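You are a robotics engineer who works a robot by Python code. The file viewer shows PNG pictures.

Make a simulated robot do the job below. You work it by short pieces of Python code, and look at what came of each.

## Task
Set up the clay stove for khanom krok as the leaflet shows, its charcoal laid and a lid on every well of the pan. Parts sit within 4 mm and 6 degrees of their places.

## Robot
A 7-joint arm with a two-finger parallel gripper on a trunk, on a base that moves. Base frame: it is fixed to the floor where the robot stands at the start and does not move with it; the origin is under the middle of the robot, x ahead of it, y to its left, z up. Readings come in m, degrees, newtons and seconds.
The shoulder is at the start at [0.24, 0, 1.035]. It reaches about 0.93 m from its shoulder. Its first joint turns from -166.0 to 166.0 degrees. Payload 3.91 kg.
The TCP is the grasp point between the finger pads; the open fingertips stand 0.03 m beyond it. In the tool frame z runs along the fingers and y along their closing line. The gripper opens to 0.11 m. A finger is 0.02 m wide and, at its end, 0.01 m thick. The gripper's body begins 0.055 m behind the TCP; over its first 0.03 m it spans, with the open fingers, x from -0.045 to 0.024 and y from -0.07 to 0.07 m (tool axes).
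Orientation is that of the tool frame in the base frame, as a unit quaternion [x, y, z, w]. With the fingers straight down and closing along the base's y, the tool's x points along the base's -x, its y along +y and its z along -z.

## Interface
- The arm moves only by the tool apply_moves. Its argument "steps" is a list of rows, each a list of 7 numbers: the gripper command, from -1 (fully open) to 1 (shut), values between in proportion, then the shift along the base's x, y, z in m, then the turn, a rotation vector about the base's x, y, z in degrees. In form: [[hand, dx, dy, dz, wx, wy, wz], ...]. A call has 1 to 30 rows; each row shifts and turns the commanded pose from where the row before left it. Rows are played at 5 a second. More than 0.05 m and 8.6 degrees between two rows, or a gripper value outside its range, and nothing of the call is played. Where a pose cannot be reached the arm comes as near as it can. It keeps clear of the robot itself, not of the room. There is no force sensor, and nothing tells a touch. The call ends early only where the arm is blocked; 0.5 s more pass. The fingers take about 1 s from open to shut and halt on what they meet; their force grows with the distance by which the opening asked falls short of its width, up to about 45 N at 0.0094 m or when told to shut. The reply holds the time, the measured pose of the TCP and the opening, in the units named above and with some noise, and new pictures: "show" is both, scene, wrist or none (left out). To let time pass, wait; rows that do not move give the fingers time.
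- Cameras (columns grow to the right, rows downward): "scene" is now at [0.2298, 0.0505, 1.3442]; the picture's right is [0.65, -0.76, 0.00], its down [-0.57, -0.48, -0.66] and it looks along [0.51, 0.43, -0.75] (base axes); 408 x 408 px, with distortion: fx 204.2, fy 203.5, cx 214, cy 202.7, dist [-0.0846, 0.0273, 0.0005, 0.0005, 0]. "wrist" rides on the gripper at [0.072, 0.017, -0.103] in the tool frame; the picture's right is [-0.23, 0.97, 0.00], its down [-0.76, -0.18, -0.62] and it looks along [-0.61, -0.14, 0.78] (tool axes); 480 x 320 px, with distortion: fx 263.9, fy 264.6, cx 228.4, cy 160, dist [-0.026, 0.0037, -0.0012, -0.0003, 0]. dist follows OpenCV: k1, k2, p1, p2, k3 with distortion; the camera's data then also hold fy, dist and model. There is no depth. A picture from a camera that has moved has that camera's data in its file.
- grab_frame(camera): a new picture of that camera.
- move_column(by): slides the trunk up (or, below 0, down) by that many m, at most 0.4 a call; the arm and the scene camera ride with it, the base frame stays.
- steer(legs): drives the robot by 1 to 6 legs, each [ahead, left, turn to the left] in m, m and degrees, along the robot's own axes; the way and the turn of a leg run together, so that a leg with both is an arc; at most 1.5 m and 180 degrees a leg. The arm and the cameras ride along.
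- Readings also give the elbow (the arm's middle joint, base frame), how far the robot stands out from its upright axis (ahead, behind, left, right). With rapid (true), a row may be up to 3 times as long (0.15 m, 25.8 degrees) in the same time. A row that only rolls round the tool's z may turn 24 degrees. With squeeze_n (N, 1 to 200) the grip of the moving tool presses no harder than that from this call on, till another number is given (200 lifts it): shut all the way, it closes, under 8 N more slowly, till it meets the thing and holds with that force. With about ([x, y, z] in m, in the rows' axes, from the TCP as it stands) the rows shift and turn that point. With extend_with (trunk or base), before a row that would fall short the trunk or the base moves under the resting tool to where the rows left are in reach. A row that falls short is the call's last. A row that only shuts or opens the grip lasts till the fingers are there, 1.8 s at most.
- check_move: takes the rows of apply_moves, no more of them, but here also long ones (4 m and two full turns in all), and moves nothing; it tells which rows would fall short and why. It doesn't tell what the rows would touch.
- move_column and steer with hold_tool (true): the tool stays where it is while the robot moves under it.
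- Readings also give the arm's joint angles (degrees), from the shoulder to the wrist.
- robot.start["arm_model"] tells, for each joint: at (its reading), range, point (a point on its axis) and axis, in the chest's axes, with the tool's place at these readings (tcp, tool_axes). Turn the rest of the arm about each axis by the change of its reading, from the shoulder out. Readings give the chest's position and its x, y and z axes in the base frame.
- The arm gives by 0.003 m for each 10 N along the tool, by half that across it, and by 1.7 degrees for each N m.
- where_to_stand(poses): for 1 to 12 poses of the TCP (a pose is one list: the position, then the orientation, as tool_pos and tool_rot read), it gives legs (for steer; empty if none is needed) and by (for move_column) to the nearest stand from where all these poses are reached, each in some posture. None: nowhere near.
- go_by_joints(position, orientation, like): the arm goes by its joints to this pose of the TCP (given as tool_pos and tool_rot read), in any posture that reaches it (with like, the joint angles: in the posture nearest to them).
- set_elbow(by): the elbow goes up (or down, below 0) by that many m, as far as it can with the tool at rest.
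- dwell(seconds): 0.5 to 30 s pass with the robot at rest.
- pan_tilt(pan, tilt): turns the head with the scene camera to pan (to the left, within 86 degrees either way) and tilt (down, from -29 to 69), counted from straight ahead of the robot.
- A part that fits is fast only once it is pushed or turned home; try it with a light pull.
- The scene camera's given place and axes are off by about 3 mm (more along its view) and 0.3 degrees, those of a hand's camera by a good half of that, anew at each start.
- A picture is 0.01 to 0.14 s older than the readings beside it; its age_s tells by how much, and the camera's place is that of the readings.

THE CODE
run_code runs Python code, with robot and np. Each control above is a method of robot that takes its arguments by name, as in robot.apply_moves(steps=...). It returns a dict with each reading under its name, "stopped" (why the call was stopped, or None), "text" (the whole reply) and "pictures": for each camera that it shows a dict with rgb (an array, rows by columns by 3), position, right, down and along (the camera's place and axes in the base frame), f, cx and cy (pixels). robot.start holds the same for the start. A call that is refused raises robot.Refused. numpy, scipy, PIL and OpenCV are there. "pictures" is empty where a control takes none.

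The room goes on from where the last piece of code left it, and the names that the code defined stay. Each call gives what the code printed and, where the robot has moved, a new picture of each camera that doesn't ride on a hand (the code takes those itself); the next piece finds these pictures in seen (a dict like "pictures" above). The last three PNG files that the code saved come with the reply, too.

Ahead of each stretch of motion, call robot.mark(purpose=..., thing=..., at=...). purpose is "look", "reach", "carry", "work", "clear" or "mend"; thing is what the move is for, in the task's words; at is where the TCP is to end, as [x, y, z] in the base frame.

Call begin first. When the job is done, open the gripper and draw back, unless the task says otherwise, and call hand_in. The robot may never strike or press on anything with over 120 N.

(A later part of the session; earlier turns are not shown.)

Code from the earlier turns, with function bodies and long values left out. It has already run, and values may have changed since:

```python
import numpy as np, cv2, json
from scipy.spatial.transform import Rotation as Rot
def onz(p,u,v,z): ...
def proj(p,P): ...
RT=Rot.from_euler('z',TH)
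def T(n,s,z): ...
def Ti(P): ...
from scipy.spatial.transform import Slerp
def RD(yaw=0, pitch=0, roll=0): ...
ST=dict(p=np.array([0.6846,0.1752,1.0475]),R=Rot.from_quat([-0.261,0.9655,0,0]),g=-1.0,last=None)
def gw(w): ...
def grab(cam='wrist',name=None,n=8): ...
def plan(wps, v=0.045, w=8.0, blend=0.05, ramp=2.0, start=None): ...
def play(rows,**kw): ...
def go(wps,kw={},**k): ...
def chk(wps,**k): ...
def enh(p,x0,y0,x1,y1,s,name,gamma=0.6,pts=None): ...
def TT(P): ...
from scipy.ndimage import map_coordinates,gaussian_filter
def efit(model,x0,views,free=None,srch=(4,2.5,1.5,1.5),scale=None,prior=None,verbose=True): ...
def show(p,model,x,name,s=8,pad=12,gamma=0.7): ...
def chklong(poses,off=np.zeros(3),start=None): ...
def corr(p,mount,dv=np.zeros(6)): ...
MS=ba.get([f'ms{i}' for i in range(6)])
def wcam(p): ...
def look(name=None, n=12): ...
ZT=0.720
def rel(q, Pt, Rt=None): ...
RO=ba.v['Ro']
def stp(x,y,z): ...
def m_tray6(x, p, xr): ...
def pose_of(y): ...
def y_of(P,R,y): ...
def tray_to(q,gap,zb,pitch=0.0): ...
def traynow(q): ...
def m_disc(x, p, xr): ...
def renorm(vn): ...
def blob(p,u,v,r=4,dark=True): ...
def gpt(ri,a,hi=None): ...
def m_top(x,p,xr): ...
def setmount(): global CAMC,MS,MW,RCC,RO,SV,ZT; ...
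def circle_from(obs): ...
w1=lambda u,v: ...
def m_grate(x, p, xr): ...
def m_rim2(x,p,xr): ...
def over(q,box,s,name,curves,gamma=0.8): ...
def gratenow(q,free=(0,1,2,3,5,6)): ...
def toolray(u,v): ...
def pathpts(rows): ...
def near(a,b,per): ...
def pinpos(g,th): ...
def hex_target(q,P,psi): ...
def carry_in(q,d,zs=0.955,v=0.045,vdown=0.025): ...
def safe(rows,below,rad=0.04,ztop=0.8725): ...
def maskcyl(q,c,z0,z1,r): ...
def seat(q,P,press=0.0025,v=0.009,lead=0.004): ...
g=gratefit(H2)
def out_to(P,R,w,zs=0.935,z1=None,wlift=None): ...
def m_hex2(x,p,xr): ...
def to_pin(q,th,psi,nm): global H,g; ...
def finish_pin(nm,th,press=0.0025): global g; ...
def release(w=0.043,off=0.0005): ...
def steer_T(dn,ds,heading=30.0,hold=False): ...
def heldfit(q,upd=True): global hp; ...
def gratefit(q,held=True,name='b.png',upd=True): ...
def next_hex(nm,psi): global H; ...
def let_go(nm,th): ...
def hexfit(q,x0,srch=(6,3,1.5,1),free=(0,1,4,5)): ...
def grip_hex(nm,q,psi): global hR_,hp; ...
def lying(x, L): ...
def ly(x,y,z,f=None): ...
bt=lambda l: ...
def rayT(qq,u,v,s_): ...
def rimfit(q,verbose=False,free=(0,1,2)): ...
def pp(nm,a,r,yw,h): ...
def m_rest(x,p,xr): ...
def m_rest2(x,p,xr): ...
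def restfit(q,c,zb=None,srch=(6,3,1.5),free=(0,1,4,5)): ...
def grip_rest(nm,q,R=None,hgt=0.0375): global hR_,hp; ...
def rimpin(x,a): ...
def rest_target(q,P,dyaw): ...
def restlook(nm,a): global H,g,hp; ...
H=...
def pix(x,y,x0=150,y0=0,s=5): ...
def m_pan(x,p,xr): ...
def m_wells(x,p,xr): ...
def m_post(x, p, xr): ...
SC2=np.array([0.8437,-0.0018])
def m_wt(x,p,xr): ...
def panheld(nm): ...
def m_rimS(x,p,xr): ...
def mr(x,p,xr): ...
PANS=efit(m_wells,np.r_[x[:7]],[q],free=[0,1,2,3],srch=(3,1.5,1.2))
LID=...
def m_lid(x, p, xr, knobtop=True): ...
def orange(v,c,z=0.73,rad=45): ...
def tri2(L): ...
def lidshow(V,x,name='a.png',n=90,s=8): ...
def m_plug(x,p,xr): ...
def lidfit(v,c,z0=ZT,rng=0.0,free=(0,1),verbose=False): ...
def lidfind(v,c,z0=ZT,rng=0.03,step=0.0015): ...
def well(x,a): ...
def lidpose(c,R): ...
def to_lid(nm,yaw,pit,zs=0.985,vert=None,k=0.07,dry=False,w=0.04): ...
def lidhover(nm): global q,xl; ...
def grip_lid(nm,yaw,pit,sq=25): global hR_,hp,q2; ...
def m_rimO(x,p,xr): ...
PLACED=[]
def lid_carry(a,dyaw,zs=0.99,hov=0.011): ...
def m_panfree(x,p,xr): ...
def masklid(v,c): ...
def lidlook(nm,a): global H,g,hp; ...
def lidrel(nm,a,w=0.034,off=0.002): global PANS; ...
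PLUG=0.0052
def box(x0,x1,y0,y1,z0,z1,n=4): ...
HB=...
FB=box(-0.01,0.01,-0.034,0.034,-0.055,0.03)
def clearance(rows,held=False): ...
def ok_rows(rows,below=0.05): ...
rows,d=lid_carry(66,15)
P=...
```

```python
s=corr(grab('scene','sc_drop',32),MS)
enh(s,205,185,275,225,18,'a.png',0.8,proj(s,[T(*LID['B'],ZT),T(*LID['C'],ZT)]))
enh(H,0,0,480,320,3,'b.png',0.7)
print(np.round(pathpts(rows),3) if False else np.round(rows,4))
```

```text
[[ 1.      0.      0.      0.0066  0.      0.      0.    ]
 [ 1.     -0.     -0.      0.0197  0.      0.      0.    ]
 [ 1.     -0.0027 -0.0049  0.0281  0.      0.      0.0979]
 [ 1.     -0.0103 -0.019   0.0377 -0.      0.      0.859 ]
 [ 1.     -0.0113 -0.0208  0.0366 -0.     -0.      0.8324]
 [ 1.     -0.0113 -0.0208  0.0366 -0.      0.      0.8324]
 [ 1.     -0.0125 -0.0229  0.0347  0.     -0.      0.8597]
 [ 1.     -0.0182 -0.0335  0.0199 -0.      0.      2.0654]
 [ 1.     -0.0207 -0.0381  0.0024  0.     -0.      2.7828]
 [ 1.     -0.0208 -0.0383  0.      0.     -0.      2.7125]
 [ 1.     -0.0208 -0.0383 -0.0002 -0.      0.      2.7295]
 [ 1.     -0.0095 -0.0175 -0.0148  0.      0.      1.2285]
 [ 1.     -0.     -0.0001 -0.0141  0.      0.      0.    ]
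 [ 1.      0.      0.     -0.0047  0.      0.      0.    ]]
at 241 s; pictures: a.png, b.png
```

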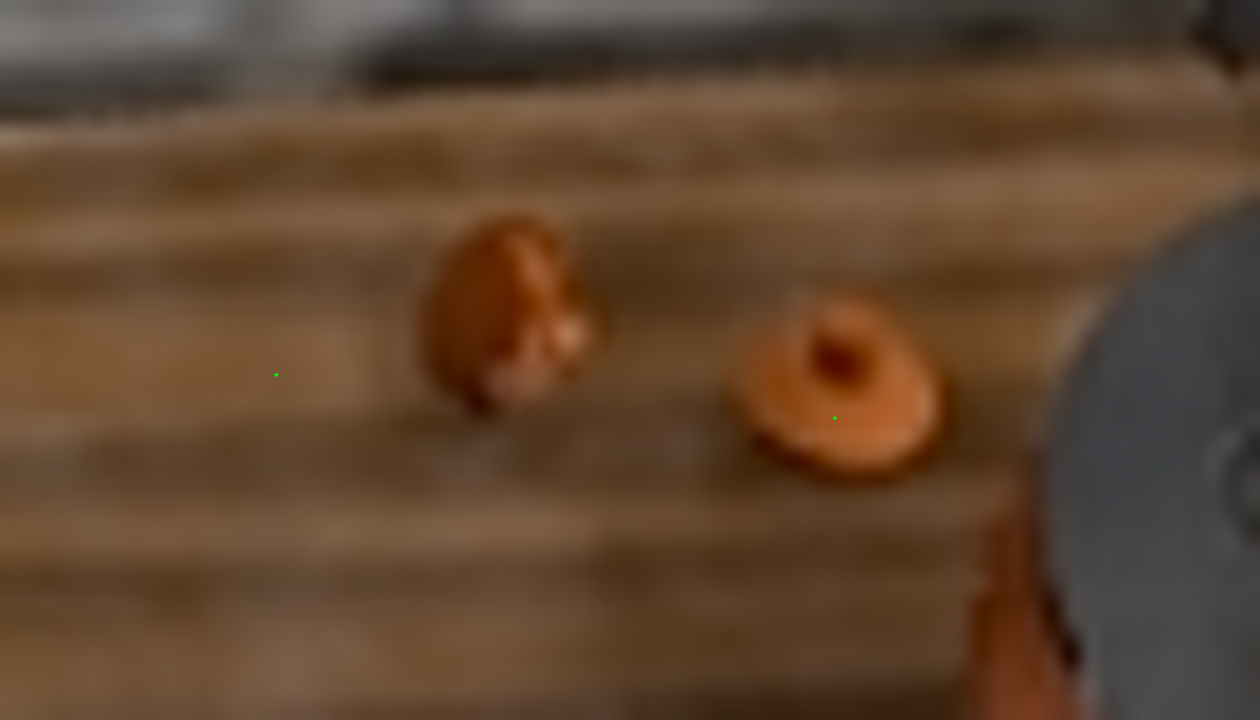

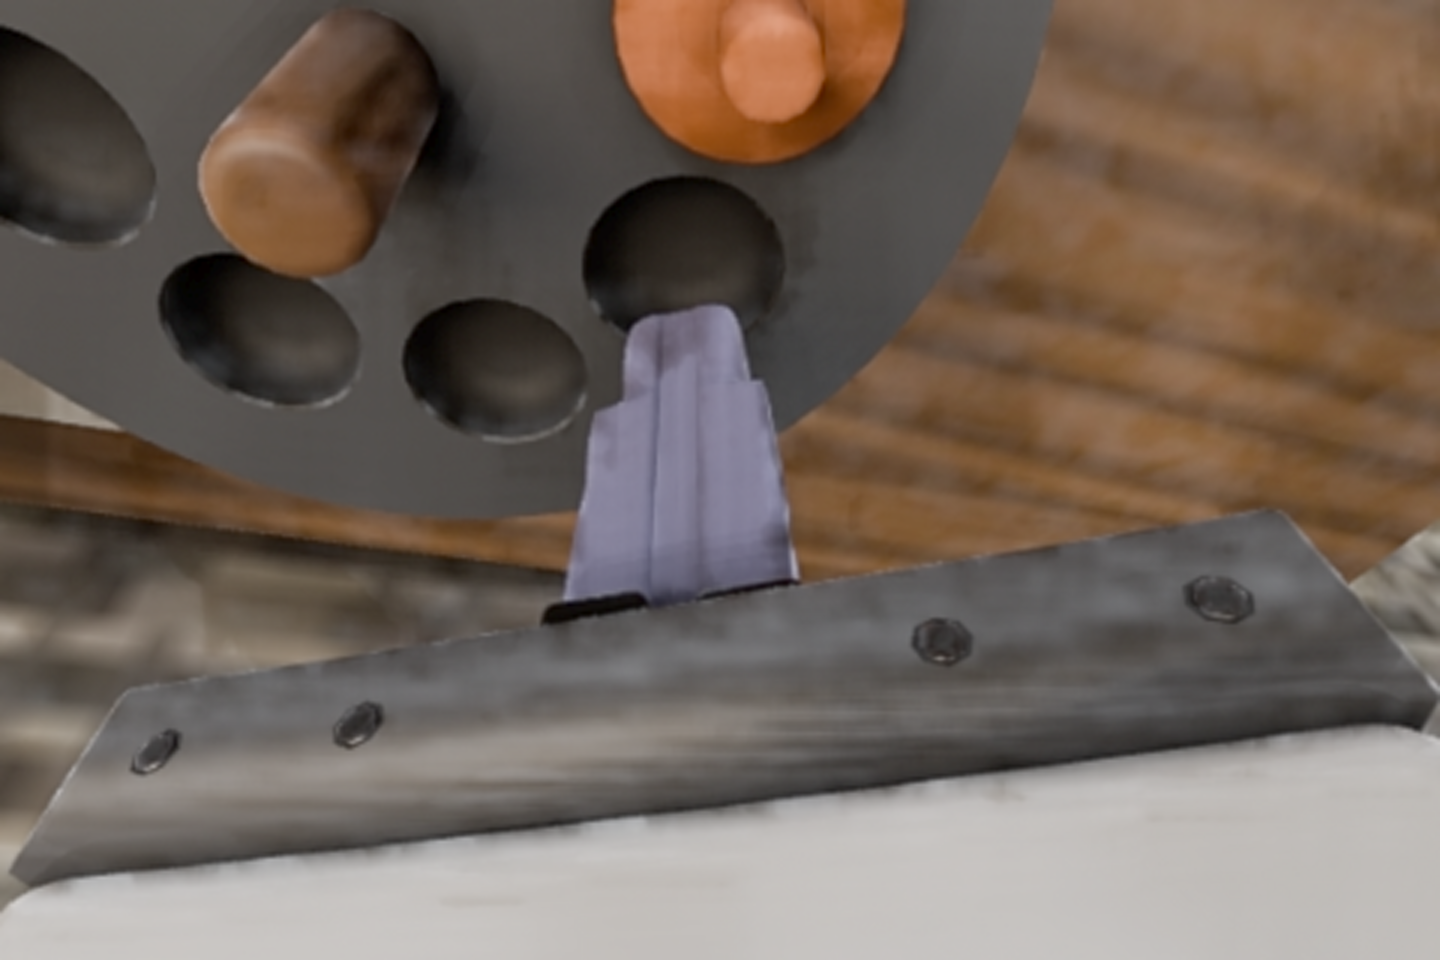

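```python
PROF=[(0.019,0.0),(0.0247,0.0055),(0.0247,0.009),(0.008,0.0166),(0.0075,0.033)]
def lidframe(x):
    # x: disc centre n,s,z, knob heading, knob elevation
    ph,el=np.radians(x[3:5]);u=np.array([np.cos(el)*np.cos(ph),np.cos(el)*np.sin(ph),np.sin(el)]);a=np.array([-np.sin(ph),np.cos(ph),0]);return u,a,np.cross(u,a)
def lcirc(x,r,h,t0=0,t1=360,n=36):
    u,a,b=lidframe(x);t=np.radians(np.linspace(t0,t1,n,endpoint=(t1-t0<360)))[:,None]
    return np.array(x[:3])+u*(h-0.0072)+r*(np.cos(t)*a+np.sin(t)*b),-np.sin(t)*a+np.cos(t)*b
def silh(v,x,box_,ss=6):
    x0,y0,x1,y1=box_;m=np.zeros(((y1-y0)*ss,(x1-x0)*ss),np.uint8)
    for grp in(PROF[:4],PROF[3:]):
        uv=proj(v,TT(np.vstack([lcirc(x,r,h,n=24)[0] for r,h in grp])));uv=((uv-[x0,y0]+0.5)*ss-0.5)*16
        cv2.fillConvexPoly(m,cv2.convexHull(uv.round().astype(np.int32)),255,cv2.LINE_AA,4)
    return cv2.resize(m,(x1-x0,y1-y0),interpolation=cv2.INTER_AREA)/255.
bx=(222,191,243,214);a_=s['rgb'][bx[1]:bx[3],bx[0]:bx[2]].astype(float)
sc=(a_[...,0]-a_[...,1])/(a_[...,0]+a_[...,1]+10);lo=np.median(sc);sc=np.clip((sc-lo)/(np.percentile(sc,93)-lo),0,1)
c0=Ti(onz(s,232.5,202,ZT+0.0215));res=[]
from scipy.optimize import minimize
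for ph in range(-150,-20,15):
    f=lambda y:((gaussian_filter(silh(s,[y[0],y[1],ZT+0.0215,ph,-34],bx),0.6)-sc)**2).sum()
    o=minimize(f,c0[:2],method='Nelder-Mead',options=dict(initial_simplex=[c0[:2],c0[:2]+[.004,0],c0[:2]+[0,.004]],xatol=1e-4));res.append((o.fun,ph,o.x));print(ph,round(o.fun,2),o.x)
_,ph,c=min(res,key=lambda t:t[0]);XB=np.array([c[0],c[1],ZT+0.0215,ph,-34])
enh(s,215,185,260,220,24,'a.png',0.8,proj(s,TT(np.vstack([lcirc(XB,r,h,n=24)[0] for r,h in (PROF[0],PROF[2],PROF[4])]))))
```

```text
-150 18.16 [1.1164 0.1575]
-135 17.34 [1.1166 0.1591]
-120 13.23 [1.1143 0.1585]
-105 9.12 [1.1123 0.1587]
-90 6.96 [1.1108 0.1579]
-75 7.1 [1.1096 0.1576]
-60 8.43 [1.1083 0.1563]
-45 10.72 [1.1075 0.1551]
-30 12.22 [1.1078 0.1549]
at 241 s; pictures: a.png
```

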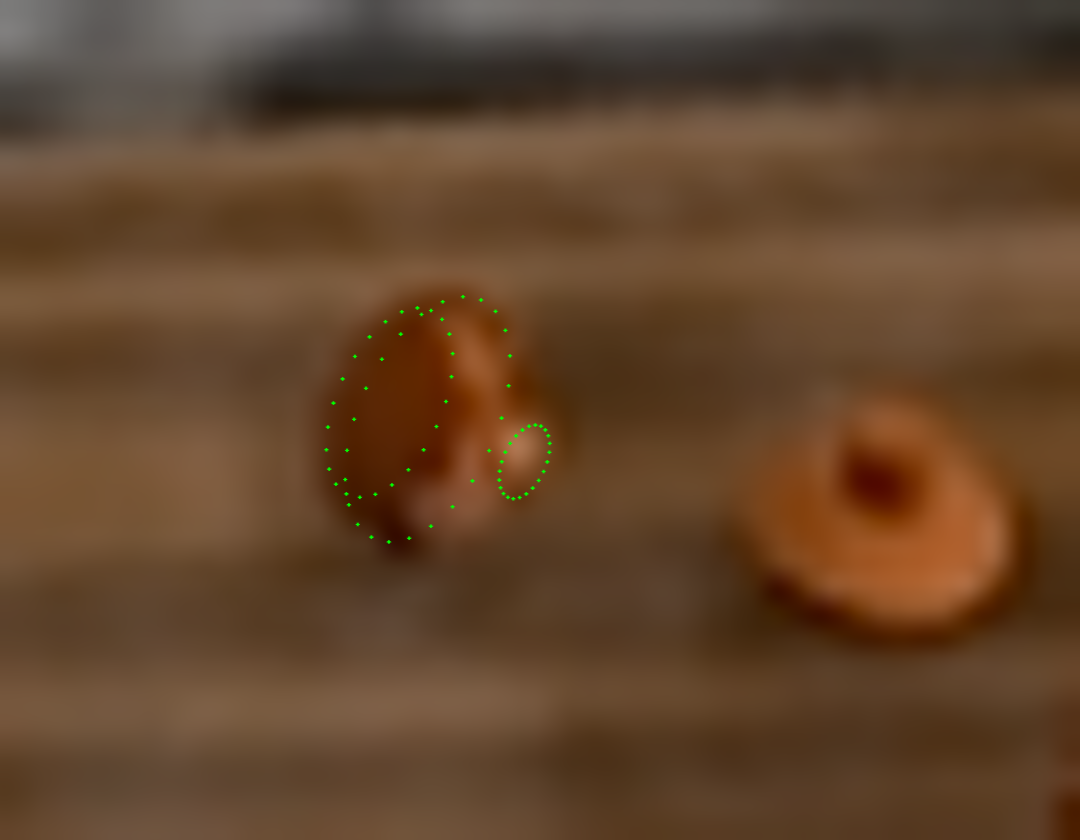

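```python
XB[3]=-85
def sidepose(x,al,rho=0,deep=0.021):
    u,a,b=lidframe(x);R=Rot.from_rotvec(np.radians(rho)*T(*u))*RD(x[3]+180,al);return T(*x[:3])-R.apply([0,0,deep]),R
for al,rho in[(10,0),(20,0),(25,0),(30,0),(25,10),(25,-10),(30,-10),(35,-12),(40,-15)]:
    P,R=sidepose(XB,al,rho);tz=R.apply([0,0,1]);print(al,rho,Ti(tz).round(2),end=' ')
    chklong([(ST['p']+[0,0,0.04],ST['R']),(T(1.06,0.15,0.93),R),(P-tz*0.06,R),(P,R)])
for c,yaw in[((0.98,0.30),90),((0.95,0.28),90),((0.95,0.30),120),((0.9,0.32),150)]:
    R=RD(yaw,-58);P=T(*c,ZT+0.02)-R.apply([0,0,0.021]);P0,R0=sidepose(XB,20);print(c,yaw,end=' ')
    chklong([(T(1.06,0.15,0.93),R0),(P0,R0),(P0+[0,0,0.05],R0),(P+[0,0,0.04],R),(P,R),(P+[0,0,0.1],R),(T(*c,0.81),RD(yaw,0))])
```

```text
10 0 [-0.02  0.17 -0.98] every row is in reach
20 0 [-0.03  0.34 -0.94] would fall short: row 3, 4 (row 3: the arm is stretched; short by 0.038 m and 0.0 degrees; no clear posture reaches the last pose from here; it does with the base 0.1 m ahead and 0.0 to the left; it does with the tool turned by [16.0, -23.0, -10.0] degrees about the base axes; with extend_with the robot looks for a place from which the rows are in reach)
25 0 [-0.04  0.42 -0.91] would fall short: row 3, 4 (row 3: the arm is stretched; short by 0.063 m and 0.0 degrees; no clear posture reaches the last pose from here; it does with the base 0.1 m ahead and 0.0 to the left; it does with the tool turned by [16.0, -22.0, -13.0] degrees about the base axes; with extend_with the robot looks for a place from which the rows are in reach)
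30 0 [-0.04  0.5  -0.87] would fall short: row 3, 4 (row 3: the arm is stretched; short by 0.087 m and 0.0 degrees; no clear posture reaches the last pose from here; it does with the base 0.1 m ahead and 0.0 to the left; it does with the tool turned by [15.0, -21.0, -15.0] degrees about the base axes; with extend_with the robot looks for a place from which the rows are in reach)
25 10 [ 0.13  0.43 -0.89] every row is in reach
25 -10 [-0.21  0.4  -0.89] would fall short: row 2, 3, 4 (row 2: joint 6 at its end (1 is at the shoulder); short by 0.004 m and 1.0 degrees; no clear posture reaches the last pose from here; it does with the base 0.2 m ahead and 0.0 to the left; with extend_with the robot looks for a place from which the rows are in reach)
30 -10 [-0.22  0.47 -0.85] would fall short: row 2, 3, 4 (row 2: joint 6 at its end (1 is at the shoulder); short by 0.01 m and 3.0 degrees; no clear posture reaches the last pose from here; it does with the base 0.2 m ahead and 0.0 to the left; with extend_with the robot looks for a place from which the rows are in reach)
35 -12 [-0.26  0.54 -0.8 ] would fall short: row 2, 3, 4 (row 2: joint 3, 6 at its end (1 is at the shoulder); short by 0.02 m and 7.0 degrees; no clear posture reaches the last pose from here; it does with the base 0.2 m ahead and 0.0 to the left; with extend_with the robot looks for a place from which the rows are in reach)
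40 -15 [-0.31  0.6  -0.74] would fall short: row 2, 3, 4 (row 2: joint 3, 6 at its end (1 is at the shoulder); short by 0.032 m and 12.0 degrees; no clear posture reaches the last pose from here; it does with the base 0.2 m ahead and 0.0 to the left; with extend_with the robot looks for a place from which the rows are in reach)
(0.98, 0.3) 90 would fall short: row 2, 3 (row 2: the arm is stretched; short by 0.034 m and 0.0 degrees; another posture of the arm reaches the last pose; with extend_with the robot looks for a place from which the rows are in reach)
(0.95, 0.28) 90 would fall short: row 2, 3 (row 2: the arm is stretched; short by 0.034 m and 0.0 degrees; another posture of the arm reaches the last pose; with extend_with the robot looks for a place from which the rows are in reach)
(0.95, 0.3) 120 would fall short: row 2, 3 (row 2: the arm is stretched; short by 0.034 m and 0.0 degrees; another posture of the arm reaches the last pose; with extend_with the robot looks for a place from which the rows are in reach)
(0.9, 0.32) 150 would fall short: row 2, 3 (row 2: the arm is stretched; short by 0.034 m and 0.0 degrees; another posture of the arm reaches the last pose; with extend_with the robot looks for a place from which the rows are in reach)
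at 241 s; pictures: scene
```

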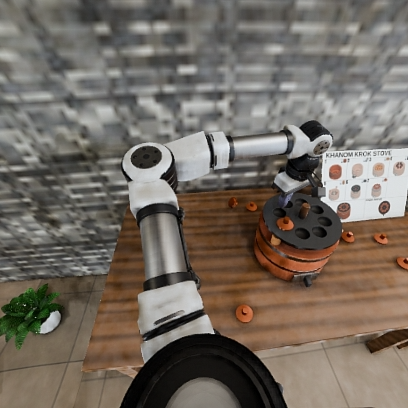

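```python
P0,R0=sidepose(XB,25,10,0.024);tz=R0.apply([0,0,1]);Ph=P0-tz*0.06+[0,0,0.005]
Rf=RD(95,-58);Pf=T(1.02,0.25,ZT+0.0145)-Rf.apply([0,0,0.024])
chklong([(T(1.0,0.11,0.99),R0),(Ph,R0),(P0,R0),(P0+[0,0,0.04],R0),(Pf+[0,0,0.04],Rf),(Pf,Rf),(Pf+[0,0,0.05],Rf),(T(1.02,0.25,0.81),RD(80,0))])
p0=Ti(ST['p']);e=Ti(Ph);print(e)
R1=Slerp([0,1],Rot.concatenate([ST['R'],R0]))(0.8)
rows=plan([dict(p=T(p0[0]+0.01,p0[1]+0.005,0.995),v=0.028,b=0.025),dict(p=T(1.05,0.125,0.975),R=R1,g=gw(0.07),b=0.06),dict(p=Ph,R=R0,v=0.04)])
print(np.round(pathpts(rows),3))
if ok_rows(rows,0.035):
    robot.mark(purpose='mend',thing='fallen lid',at=[float(v) for v in P0])
    play(rows);q=look('M1',16)
    enh(q,0,0,480,240,3,'a.png',0.7,proj(q,TT(np.vstack([lcirc(XB,r,h,n=24)[0] for r,h in (PROF[0],PROF[2],PROF[4])]))))
```

```text
every row is in reach
[1.0995 0.122  0.8214]
[[0.87  0.063 0.962 0.071]
 [0.875 0.066 0.98  0.075]
 [0.891 0.072 0.992 0.088]
 [0.913 0.079 0.991 0.107]
 [0.937 0.087 0.988 0.129]
 [0.96  0.095 0.985 0.152]
 [0.984 0.103 0.983 0.175]
 [1.007 0.11  0.979 0.198]
 [1.027 0.116 0.972 0.218]
 [1.046 0.121 0.957 0.236]
 [1.066 0.124 0.926 0.255]
 [1.077 0.123 0.89  0.265]
 [1.089 0.123 0.855 0.274]
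 [1.097 0.122 0.83  0.281]
 [1.099 0.122 0.821 0.284]]
  rows 15 gap 0.051 every row is in reach
  clearance {'stove': 0.032, 'post': 0.035, 'leaflet': 0.122, 'wall': 0.07}
t 244.5 stopped None | tcp(T) [1.0975 0.1206 0.8232] ypr [93.69 24.83 -9.44] | meas-cmd mm [-1.9 -1.4  1.8] deg [-0.28 -0.28  0.28] | w 0.0697
  joints [9.7, 93.7, 109.8, 34.9, 95.5, 93.1, 45.3] elbow(T) [0.7823 0.246  1.0464] chest(T) [0.3303 0.3372 1.0354]
at 244 s; pictures: scene, a.png
```

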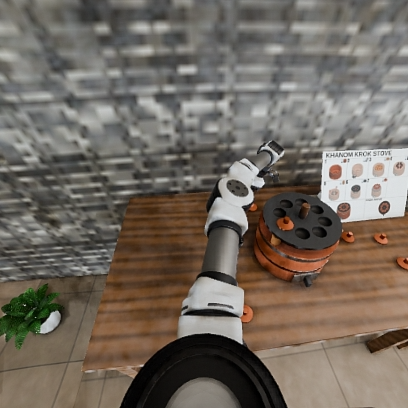

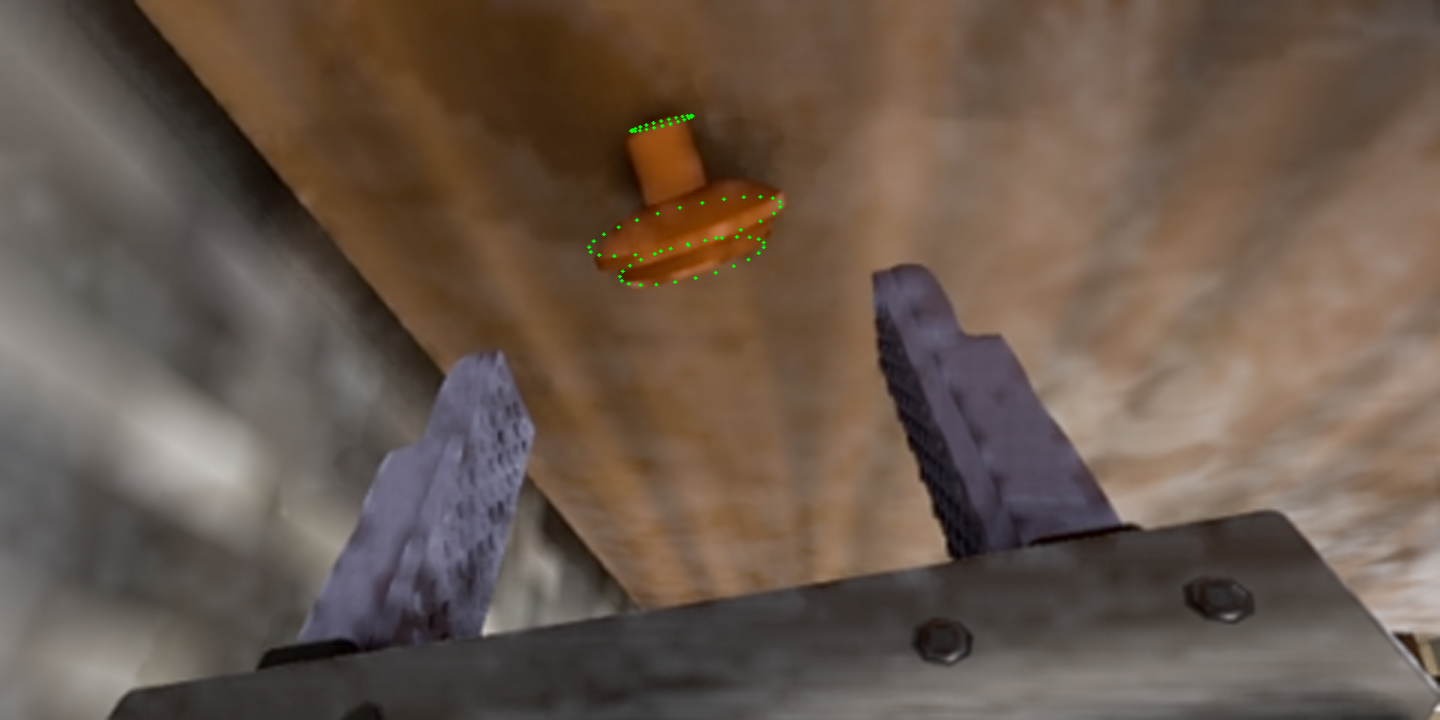

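```python
GR=[[(0.019,0.0),(0.0198,0.0057)],[(0.0247,0.0057),(0.0247,0.009),(0.008,0.0166)],[(0.008,0.0166),(0.0075,0.033)]]
def m_side(x,p,xr):
    hulls=[];PP=[]
    for grp in GR:
        A=TT(np.vstack([lcirc(xr,r,h,n=48)[0] for r,h in grp]));B=TT(np.vstack([lcirc(x,r,h,n=48)[0] for r,h in grp]));uv=proj(p,A).astype(np.float32)
        i=cv2.convexHull(uv,returnPoints=False)[:,0];hulls.append(uv[i]);PP.append((A[i],B[i],uv[i]))
    P=[];Tn=[]
    for k,(A,B,uv) in enumerate(PP):
        for j in range(len(uv)):
            j2=(j+1)%len(uv);L=np.linalg.norm(uv[j2]-uv[j])
            if L<0.7: continue
            n=max(1,int(L/2))
            for t in(np.arange(n)+0.5)/n:
                m=uv[j]+t*(uv[j2]-uv[j])
                if any(cv2.pointPolygonTest(hulls[o],(float(m[0]),float(m[1])),True)>-1.5 for o in range(3) if o!=k): continue
                P.append(B[j]+t*(B[j2]-B[j]));d_=B[j2]-B[j];Tn.append(d_/np.linalg.norm(d_))
    return np.array(P),np.array(Tn)
x=efit(m_side,XB,[q],free=[0,1,3],srch=(3,2,1.5));x=efit(m_side,x,[q],free=[0,1,3,4],srch=(1.5,1.2))
x3=efit(m_side,x,[q],free=[0,1,2,3,4],srch=(1.2,1.2))
show(q,m_side,x,'a.png',12,gamma=0.6);XB=x.copy()
```

```text
fit [  1.1097   0.1571   0.7413 -76.9415 -34.    ] n 96 med 0.427
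fit [  1.1098   0.1576   0.7413 -76.5853 -35.659 ] n 84 med 0.283
fit [  1.1106   0.1605   0.7381 -77.2328 -33.6439] n 93 med 0.259
at 244 s; pictures: a.png
```

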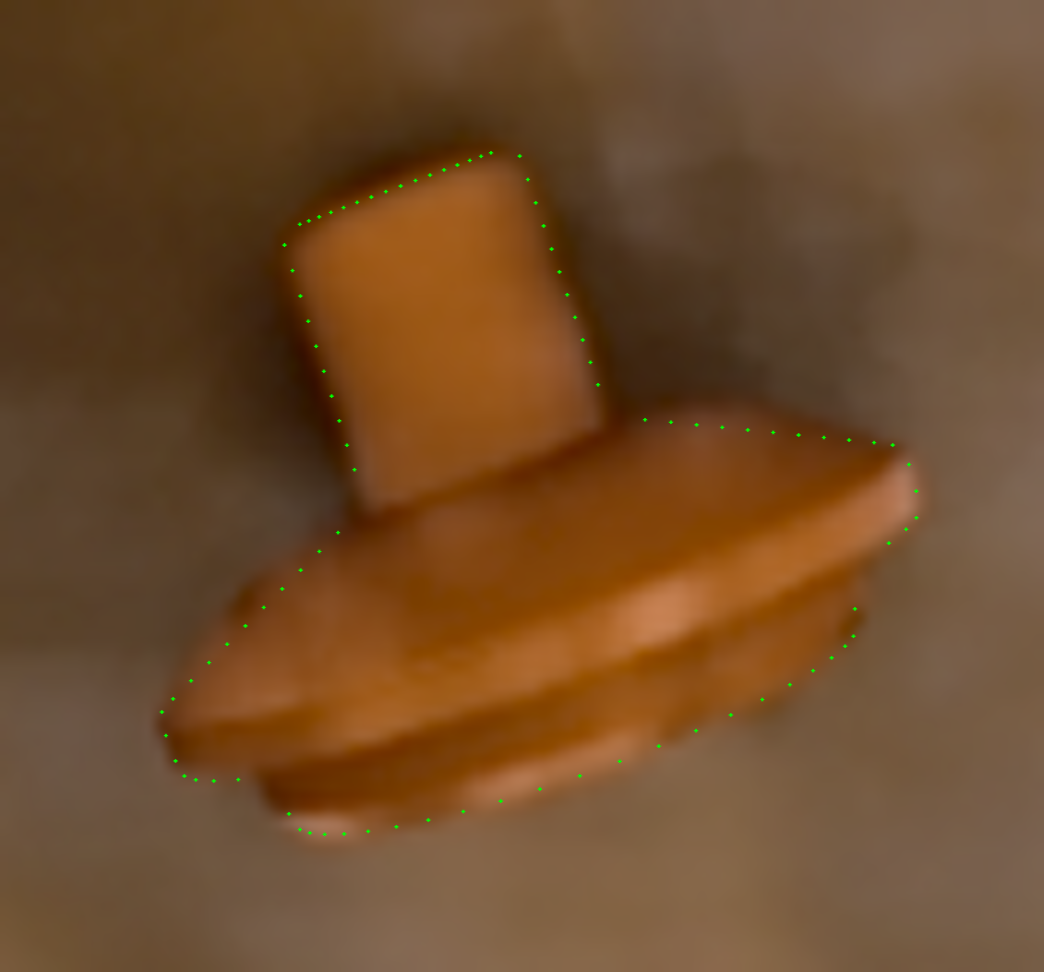

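```python
XB[2]=ZT+0.0211
am=robot.start['arm_model'];print(str(am)[:1500])
for al,rho in[(25,10),(25,14),(22,12),(20,12),(20,10)]:
    P0,R0=sidepose(XB,al,rho,0.024);d=rel(q,P0,R0);tz=R0.apply([0,0,1])
    F=RT.inv().apply(P0+R0.apply(box(-0.01,0.01,-0.042,0.042,0.0,0.03)));print(al,rho,Ti(tz).round(2),'lowest finger',round(F[:,2].min()-ZT,4),end=' ')
    chk([dict(**d,g=gw(0.064))],v=0.018)
```

```text
{'at': [-32.53, 113.1, 73.81, 105.32, 63.21, 98.24, 101.93], 'range': [[-164.0, 164.0], [-66.0, 124.0], [-147.0, 147.0], [2.0, 147.0], [-164.0, 164.0], [-115.0, 115.0], [-172.0, 172.0]], 'point': [[0.1, 0.0, 0.1], [0.1, 0.0, 0.0], [0.1837, 0.0534, 0.0424], [0.3941, 0.1474, 0.1503], [0.448, 0.0446, 0.1826], [0.498, -0.1924, 0.2178], [0.4981, -0.1924, 0.1478]], 'axis': [[0.0, 0.0, -1.0], [0.5378, -0.8431, 0.0], [0.7755, 0.4947, 0.3924], [0.4676, -0.0323, -0.8833], [0.2043, -0.9683, 0.1436], [0.9784, 0.2065, 0.0002], [0.0003, -0.0003, -1.0]], 'slides': [False, False, False, False, False, False, False], 'tcp': [0.4981, -0.1925, 0.0128], 'tool_axes': [[-1.0, 0.0002, -0.0003], [0.0002, 1.0, -0.0003], [0.0003, -0.0003, -1.0]]}
25 10 [ 0.07  0.44 -0.89] lowest finger 0.0056 6 would fall short: row 6 (row 6: the arm is stretched; short by 0.005 m and 1.0 degrees; the last pose is in reach with the trunk moved by -0.05 m; with extend_with the robot looks for a place from which the rows are in reach)
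25 14 [ 0.14  0.45 -0.88] lowest finger 0.0033 6 every row is in reach
22 12 [ 0.11  0.4  -0.91] lowest finger 0.0048 6 every row is in reach
20 12 [ 0.12  0.37 -0.92] lowest finger 0.005 6 every row is in reach
20 10 [ 0.09  0.36 -0.93] lowest finger 0.0062 6 every row is in reach
at 244 s; pictures: scene
```

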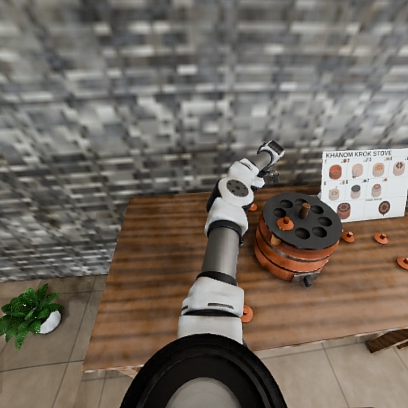

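```python
P0,R0=sidepose(XB,22,12,0.0235);d=rel(q,P0,R0)
rows=plan([dict(**d,g=gw(0.065))],v=0.018);clearance(rows)
play(rows)
q1=look('M2',12);u,a,b=lidframe(XB)
x=efit(m_side,XB,[q1],free=[0,1,3],srch=(3,2,1.5));print('centre in tool',q1['tR'].inv().apply(T(*x[:3])-q1['tp']),'axis in tool',q1['tR'].inv().apply(T(*lidframe(x)[0])))
enh(q1,110,30,350,220,5,'a.png',0.6,proj(q1,m_side(x,q1,x)[0]))
```

```text
clearance {'stove': 0.047, 'post': 0.155, 'leaflet': 0.123, 'wall': 0.057}
t 246.3 stopped None | tcp(T) [1.108  0.1481 0.7616] ypr [100.27  22.33 -10.56] | meas-cmd mm [-1.4 -2.2  1.7] deg [-0.23 -0.28  0.11] | w 0.0697
  joints [8.6, 88.2, 110.3, 30.5, 96.0, 87.9, 41.7] elbow(T) [0.7835 0.2553 1.0114] chest(T) [0.3303 0.3371 1.0354]
fit [  1.11     0.1567   0.7409 -77.3073 -35.659 ] n 110 med 0.384
centre in tool [0.001  0.001  0.0225] axis in tool [0.9723 0.0089 0.2336]
at 246 s; pictures: scene, a.png
```

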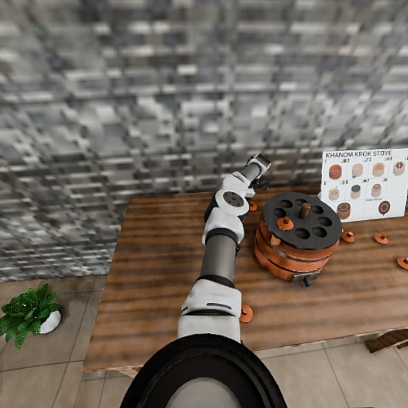

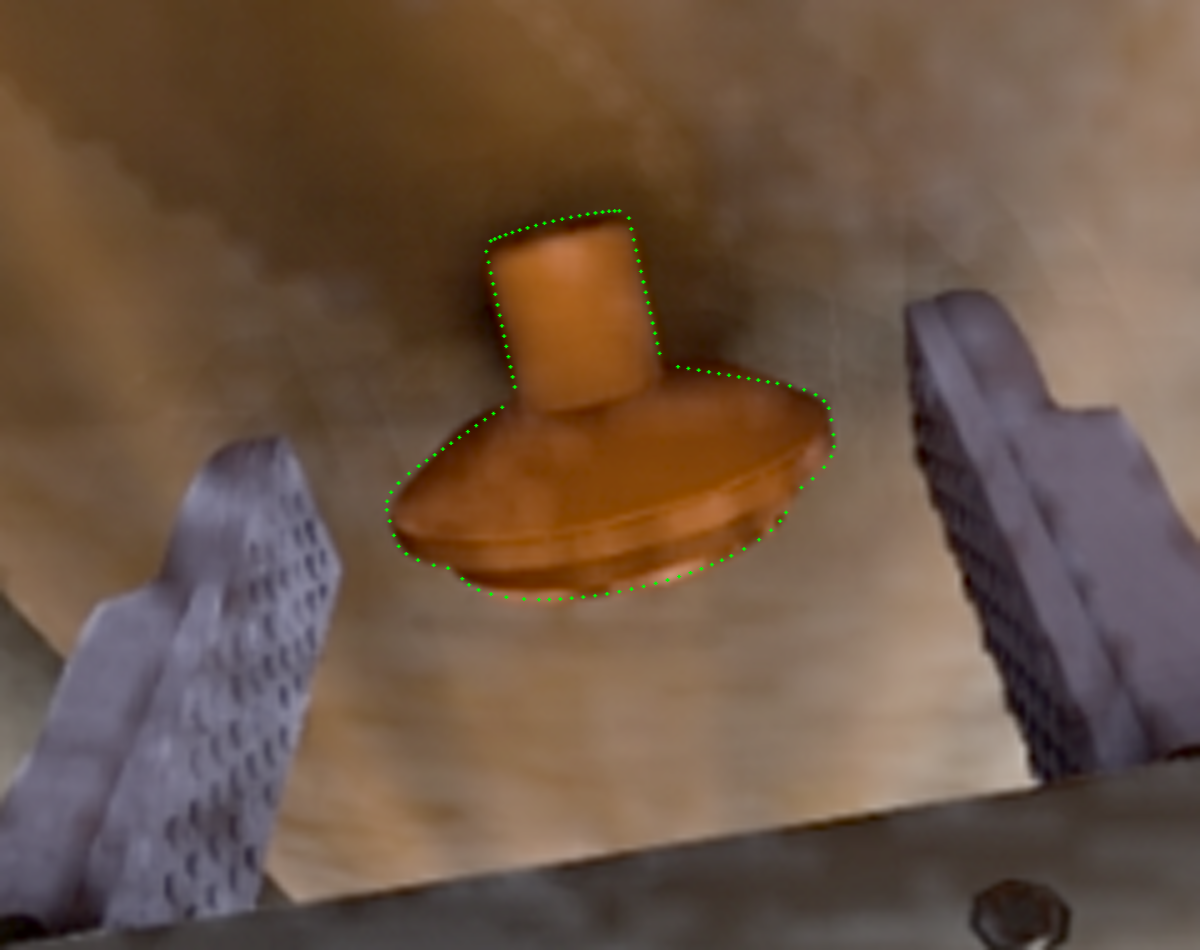

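```python
play([[1,0,0,0,0,0,0]],squeeze_n=20)
q2=look('M3',14)
x=efit(m_side,x,[q2],free=[0,1,3],srch=(4,2,1.5));x=efit(m_side,x,[q2],free=[0,1,3,4],srch=(1.5,1.2))
ct=q2['tR'].inv().apply(T(*x[:3])-q2['tp']);ut=q2['tR'].inv().apply(T(*lidframe(x)[0]));print('centre in tool',ct,'axis in tool',ut)
enh(q2,110,30,350,220,5,'a.png',0.6,proj(q2,m_side(x,q2,x)[0]))
```

```text
t 247.7 stopped None | tcp(T) [1.1081 0.1483 0.7618] ypr [100.27  22.33 -10.56] | meas-cmd mm [-1.3 -2.1  1.9] deg [-0.23 -0.28  0.11] | w 0.0488
  joints [8.6, 88.2, 110.3, 30.6, 96.0, 87.9, 41.7] elbow(T) [0.7835 0.2553 1.0114] chest(T) [0.3303 0.3371 1.0354]
fit [  1.1111   0.1568   0.7409 -77.9048 -35.659 ] n 100 med 0.261
fit [  1.1111   0.1568   0.7409 -77.9127 -35.6701] n 105 med 0.248
centre in tool [ 0.001  -0.0001  0.0228] axis in tool [0.9725 0.0169 0.2322]
at 248 s; pictures: scene, a.png
```

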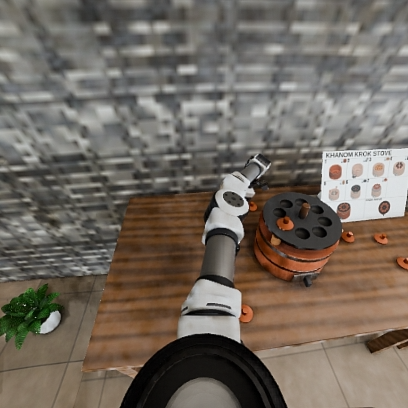

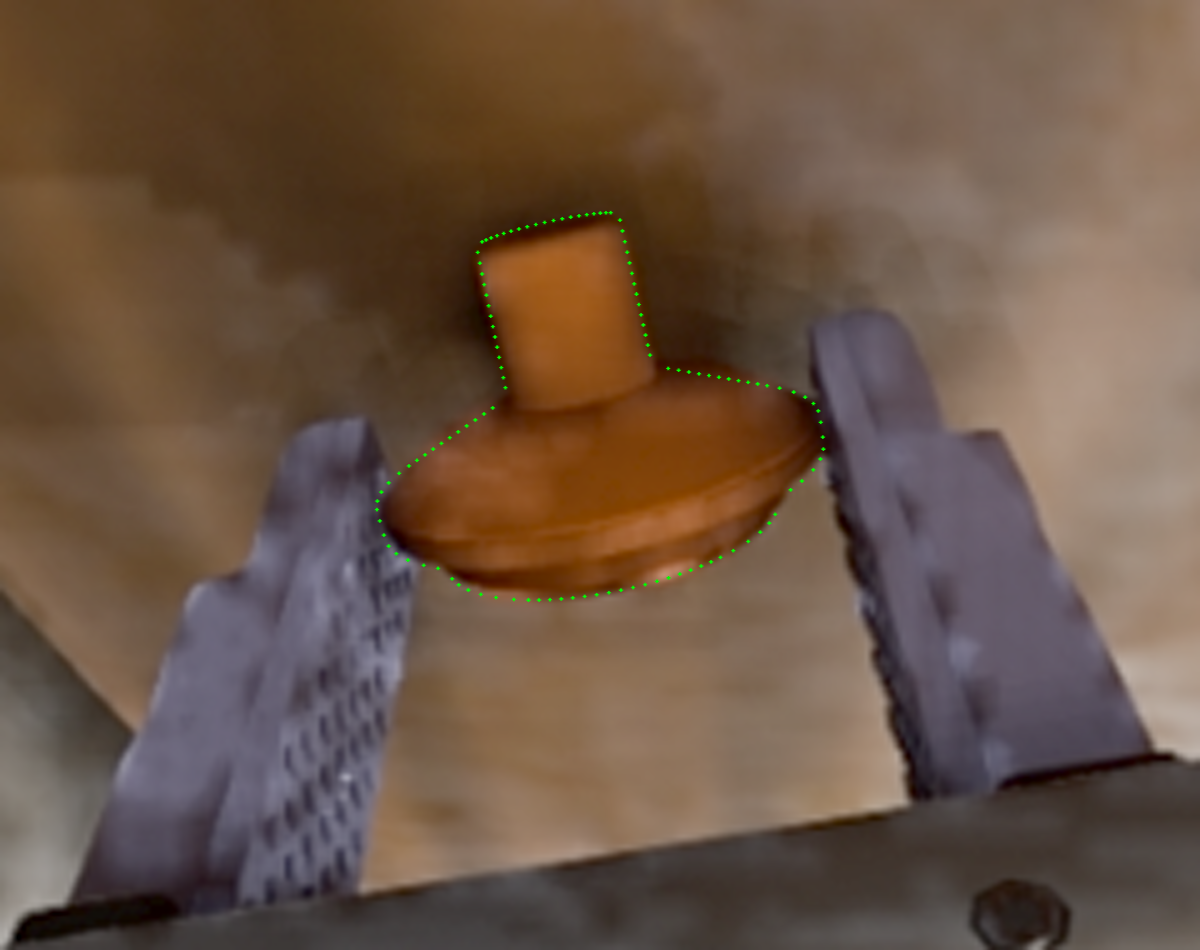

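```python
Rf=RD(97,-60);cf=np.array([1.03,0.25]);d=rel(q2,T(*cf,ZT+0.029)-Rf.apply(ct),Rf);print('knob dir',Ti(Rf.apply(ut)))
sl=Slerp([0,1],Rot.concatenate([ST['R'],d['R']]))
rows=plan([dict(p=ST['p']+[0,0,0.025],R=sl(0.06),v=0.012,b=0.015),dict(p=d['p']+[0,0,0.018],R=sl(0.92),b=0.012),dict(p=d['p'],R=d['R'],v=0.01)],w=7.5)
p=ST['p'].copy();R=ST['R'];lo=[]
for r in rows:
    p=p+r[1:4];R=Rot.from_rotvec(np.radians(r[4:7]))*R;lo.append([(p+R.apply(HB))[:,2].min()-ZT,(p+R.apply(ct))[2]-ZT])
print(np.round(lo,3).T)
if ok_rows(rows):
    robot.mark(purpose='mend',thing='fallen lid',at=[float(v) for v in d['p']-[0,0,0.013]])
    play(rows);q=look('M4',14)
    c_=Ti(q['tp']+q['tR'].apply(ct));u_=Ti(q['tR'].apply(ut));xr_=np.r_[c_,np.degrees(np.arctan2(u_[1],u_[0])),np.degrees(np.arcsin(u_[2]))];print(xr_,c_[2]-ZT)
    enh(q,110,30,350,220,5,'a.png',0.6,proj(q,m_side(xr_,q,xr_)[0]))
```

```text
knob dir [ 0.067  -0.6843  0.7261]
[[0.067 0.078 0.095 0.103 0.107 0.106 0.1   0.094 0.086 0.078 0.07  0.062
  0.052 0.039 0.029 0.026]
 [0.022 0.03  0.04  0.042 0.041 0.04  0.039 0.039 0.039 0.04  0.04  0.041
  0.041 0.035 0.029 0.027]]
  rows 16 gap 1 every row is in reach
  clearance {'stove': 0.056, 'post': 0.165, 'leaflet': 0.148, 'wall': 0.057}
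t 251.3 stopped None | tcp(T) [1.027  0.2687 0.7584] ypr [ 97.53 -59.97   0.32] | meas-cmd mm [-1.6 -3.1  1.1] deg [-0.26  0.24  0.53] | w 0.0488
  joints [-49.7, 61.9, 81.1, 76.3, 63.7, 64.4, 72.2] elbow(T) [0.6635 0.5647 0.8693] chest(T) [0.3303 0.3371 1.0354]
[  1.0299   0.2495   0.7485 -84.1231  46.5221] 0.028717168827883888
at 251 s; pictures: scene, a.png
```

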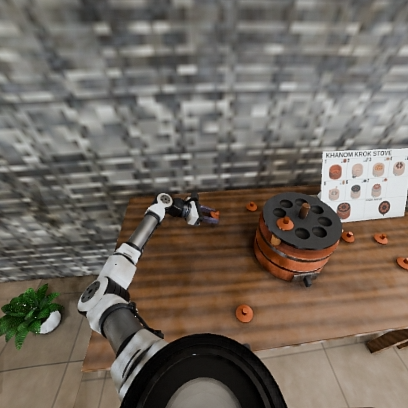

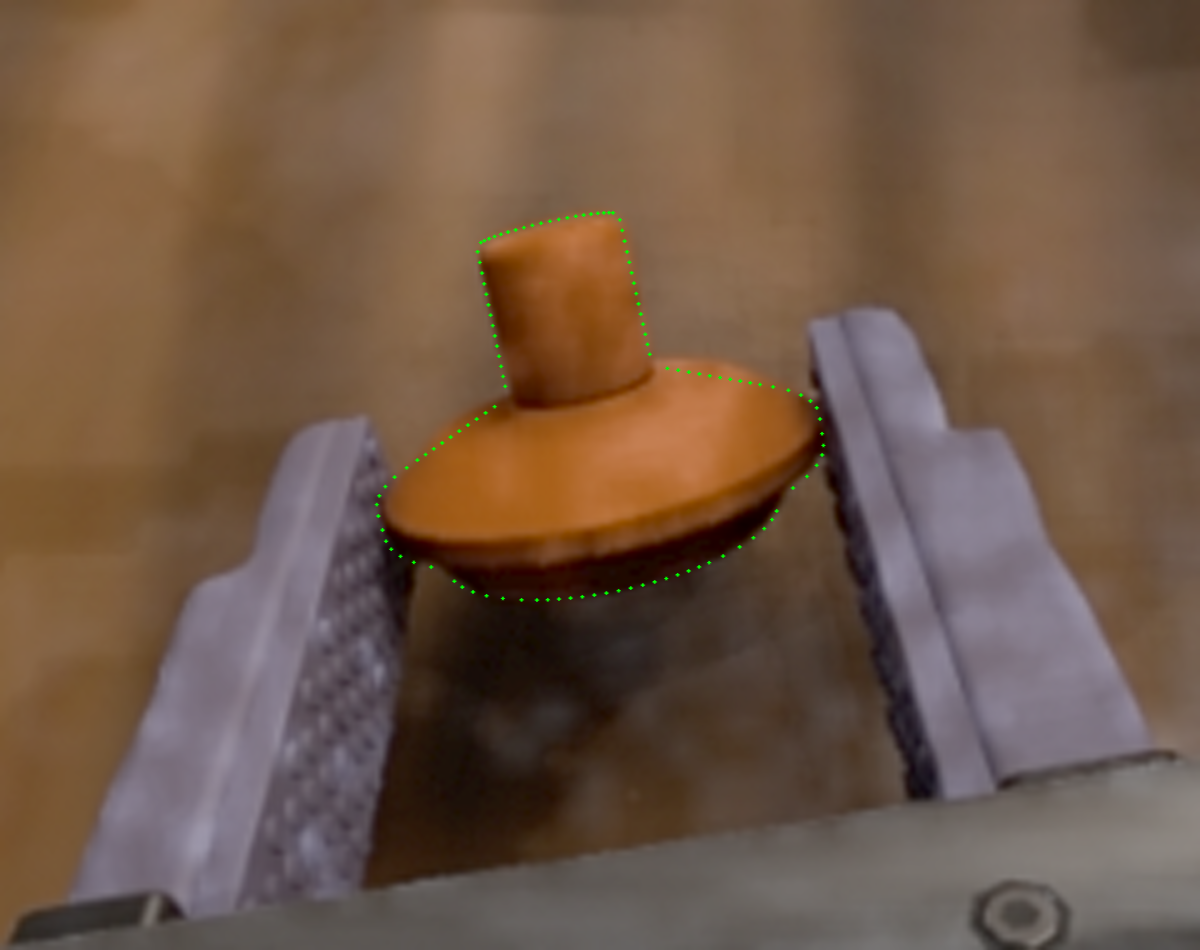

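```python
go([dict(p=ST['p']+[0,0,-0.0135])],v=0.004)
q=look('M5',14)
c_=Ti(q['tp']+q['tR'].apply(ct));u_=Ti(q['tR'].apply(ut));xr_=np.r_[c_,np.degrees(np.arctan2(u_[1],u_[0])),np.degrees(np.arcsin(u_[2]))];print(xr_,c_[2]-ZT)
x=efit(m_side,xr_,[q],free=[4],srch=(8,5,3,1.5))
enh(q,110,30,350,220,5,'a.png',0.6,proj(q,m_side(x,q,x)[0]))
```

```text
6 rows
t 252.9 stopped None | tcp(T) [1.0266 0.2713 0.7493] ypr [ 97.44 -60.24   0.27] | meas-cmd mm [-2.  -0.5  5.5] deg [-0.53  0.18  0.48] | w 0.0488
  joints [-49.5, 60.9, 81.2, 75.1, 63.7, 64.4, 73.7] elbow(T) [0.6637 0.559  0.8651] chest(T) [0.3298 0.3373 1.0355]
[  1.0298   0.2511   0.7388 -84.1182  46.847 ] 0.01899192090080104
fit [  1.0298   0.2511   0.7388 -84.1182  45.3115] n 100 med 0.338
at 253 s; pictures: scene, a.png
```

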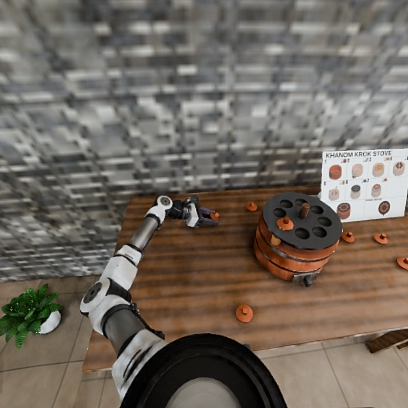

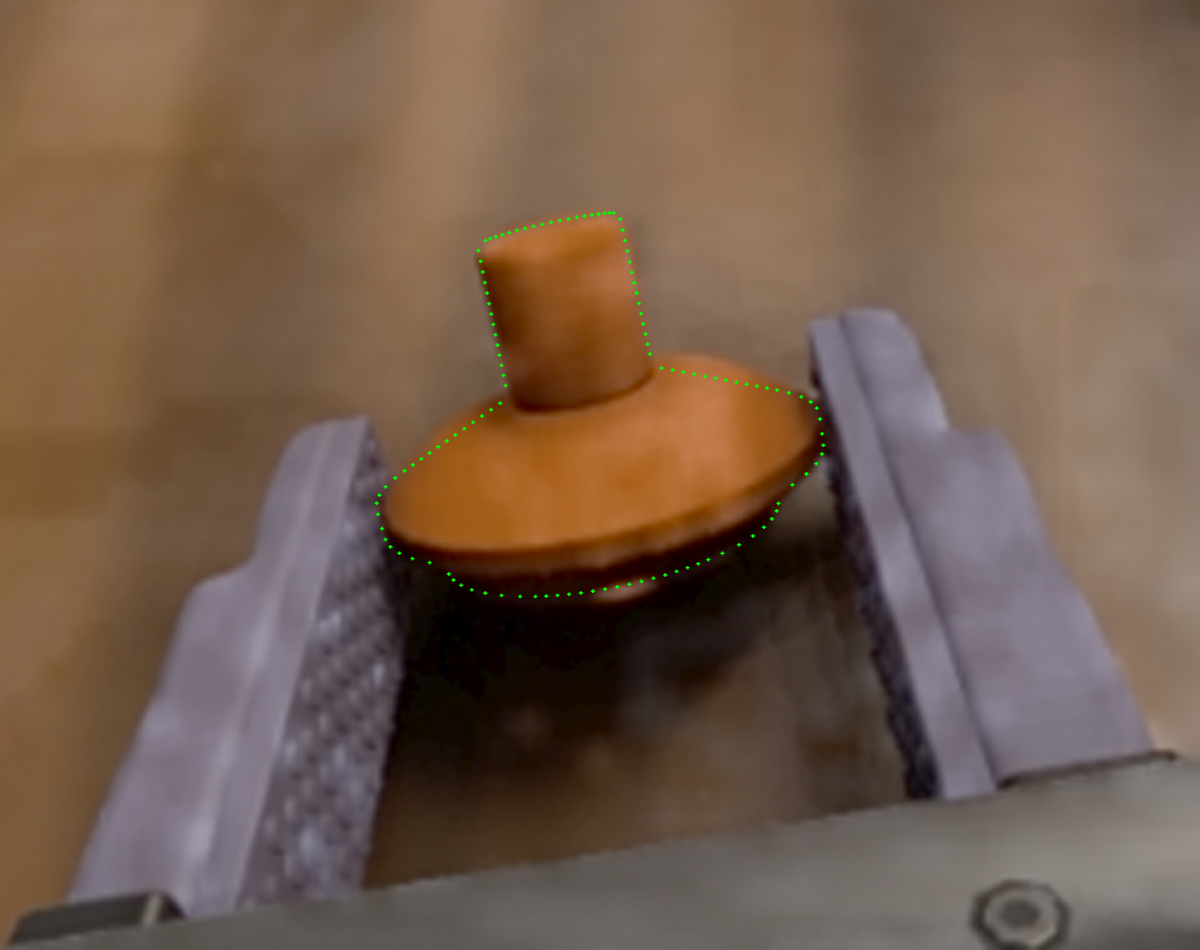

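```python
play([[1,0,0,0.0028,0,0,0],[gw(0.066),0,0,0,0,0,0]])
q=look('M6',14)
xl=lidfit(q,[1.03,0.248],rng=0.015);print(xl[:3],lidfit.med,lidfit.n)
enh(q,110,30,350,220,5,'a.png',0.6,proj(q,m_lid(xl,q,xl)[0]))
```

```text
t 253.8 stopped None | tcp(T) [1.0272 0.2697 0.7478] ypr [ 97.17 -59.92   0.12] | meas-cmd mm [-1.4 -2.1  1.2] deg [-0.2   0.14  0.35] | w 0.0657
  joints [-49.5, 61.2, 81.4, 75.6, 64.1, 64.2, 73.1] elbow(T) [0.6619 0.5623 0.8641] chest(T) [0.3303 0.337  1.0353]
[1.0259 0.2629 0.7198] 0.3299982196093858 29
at 254 s; pictures: scene, a.png
```

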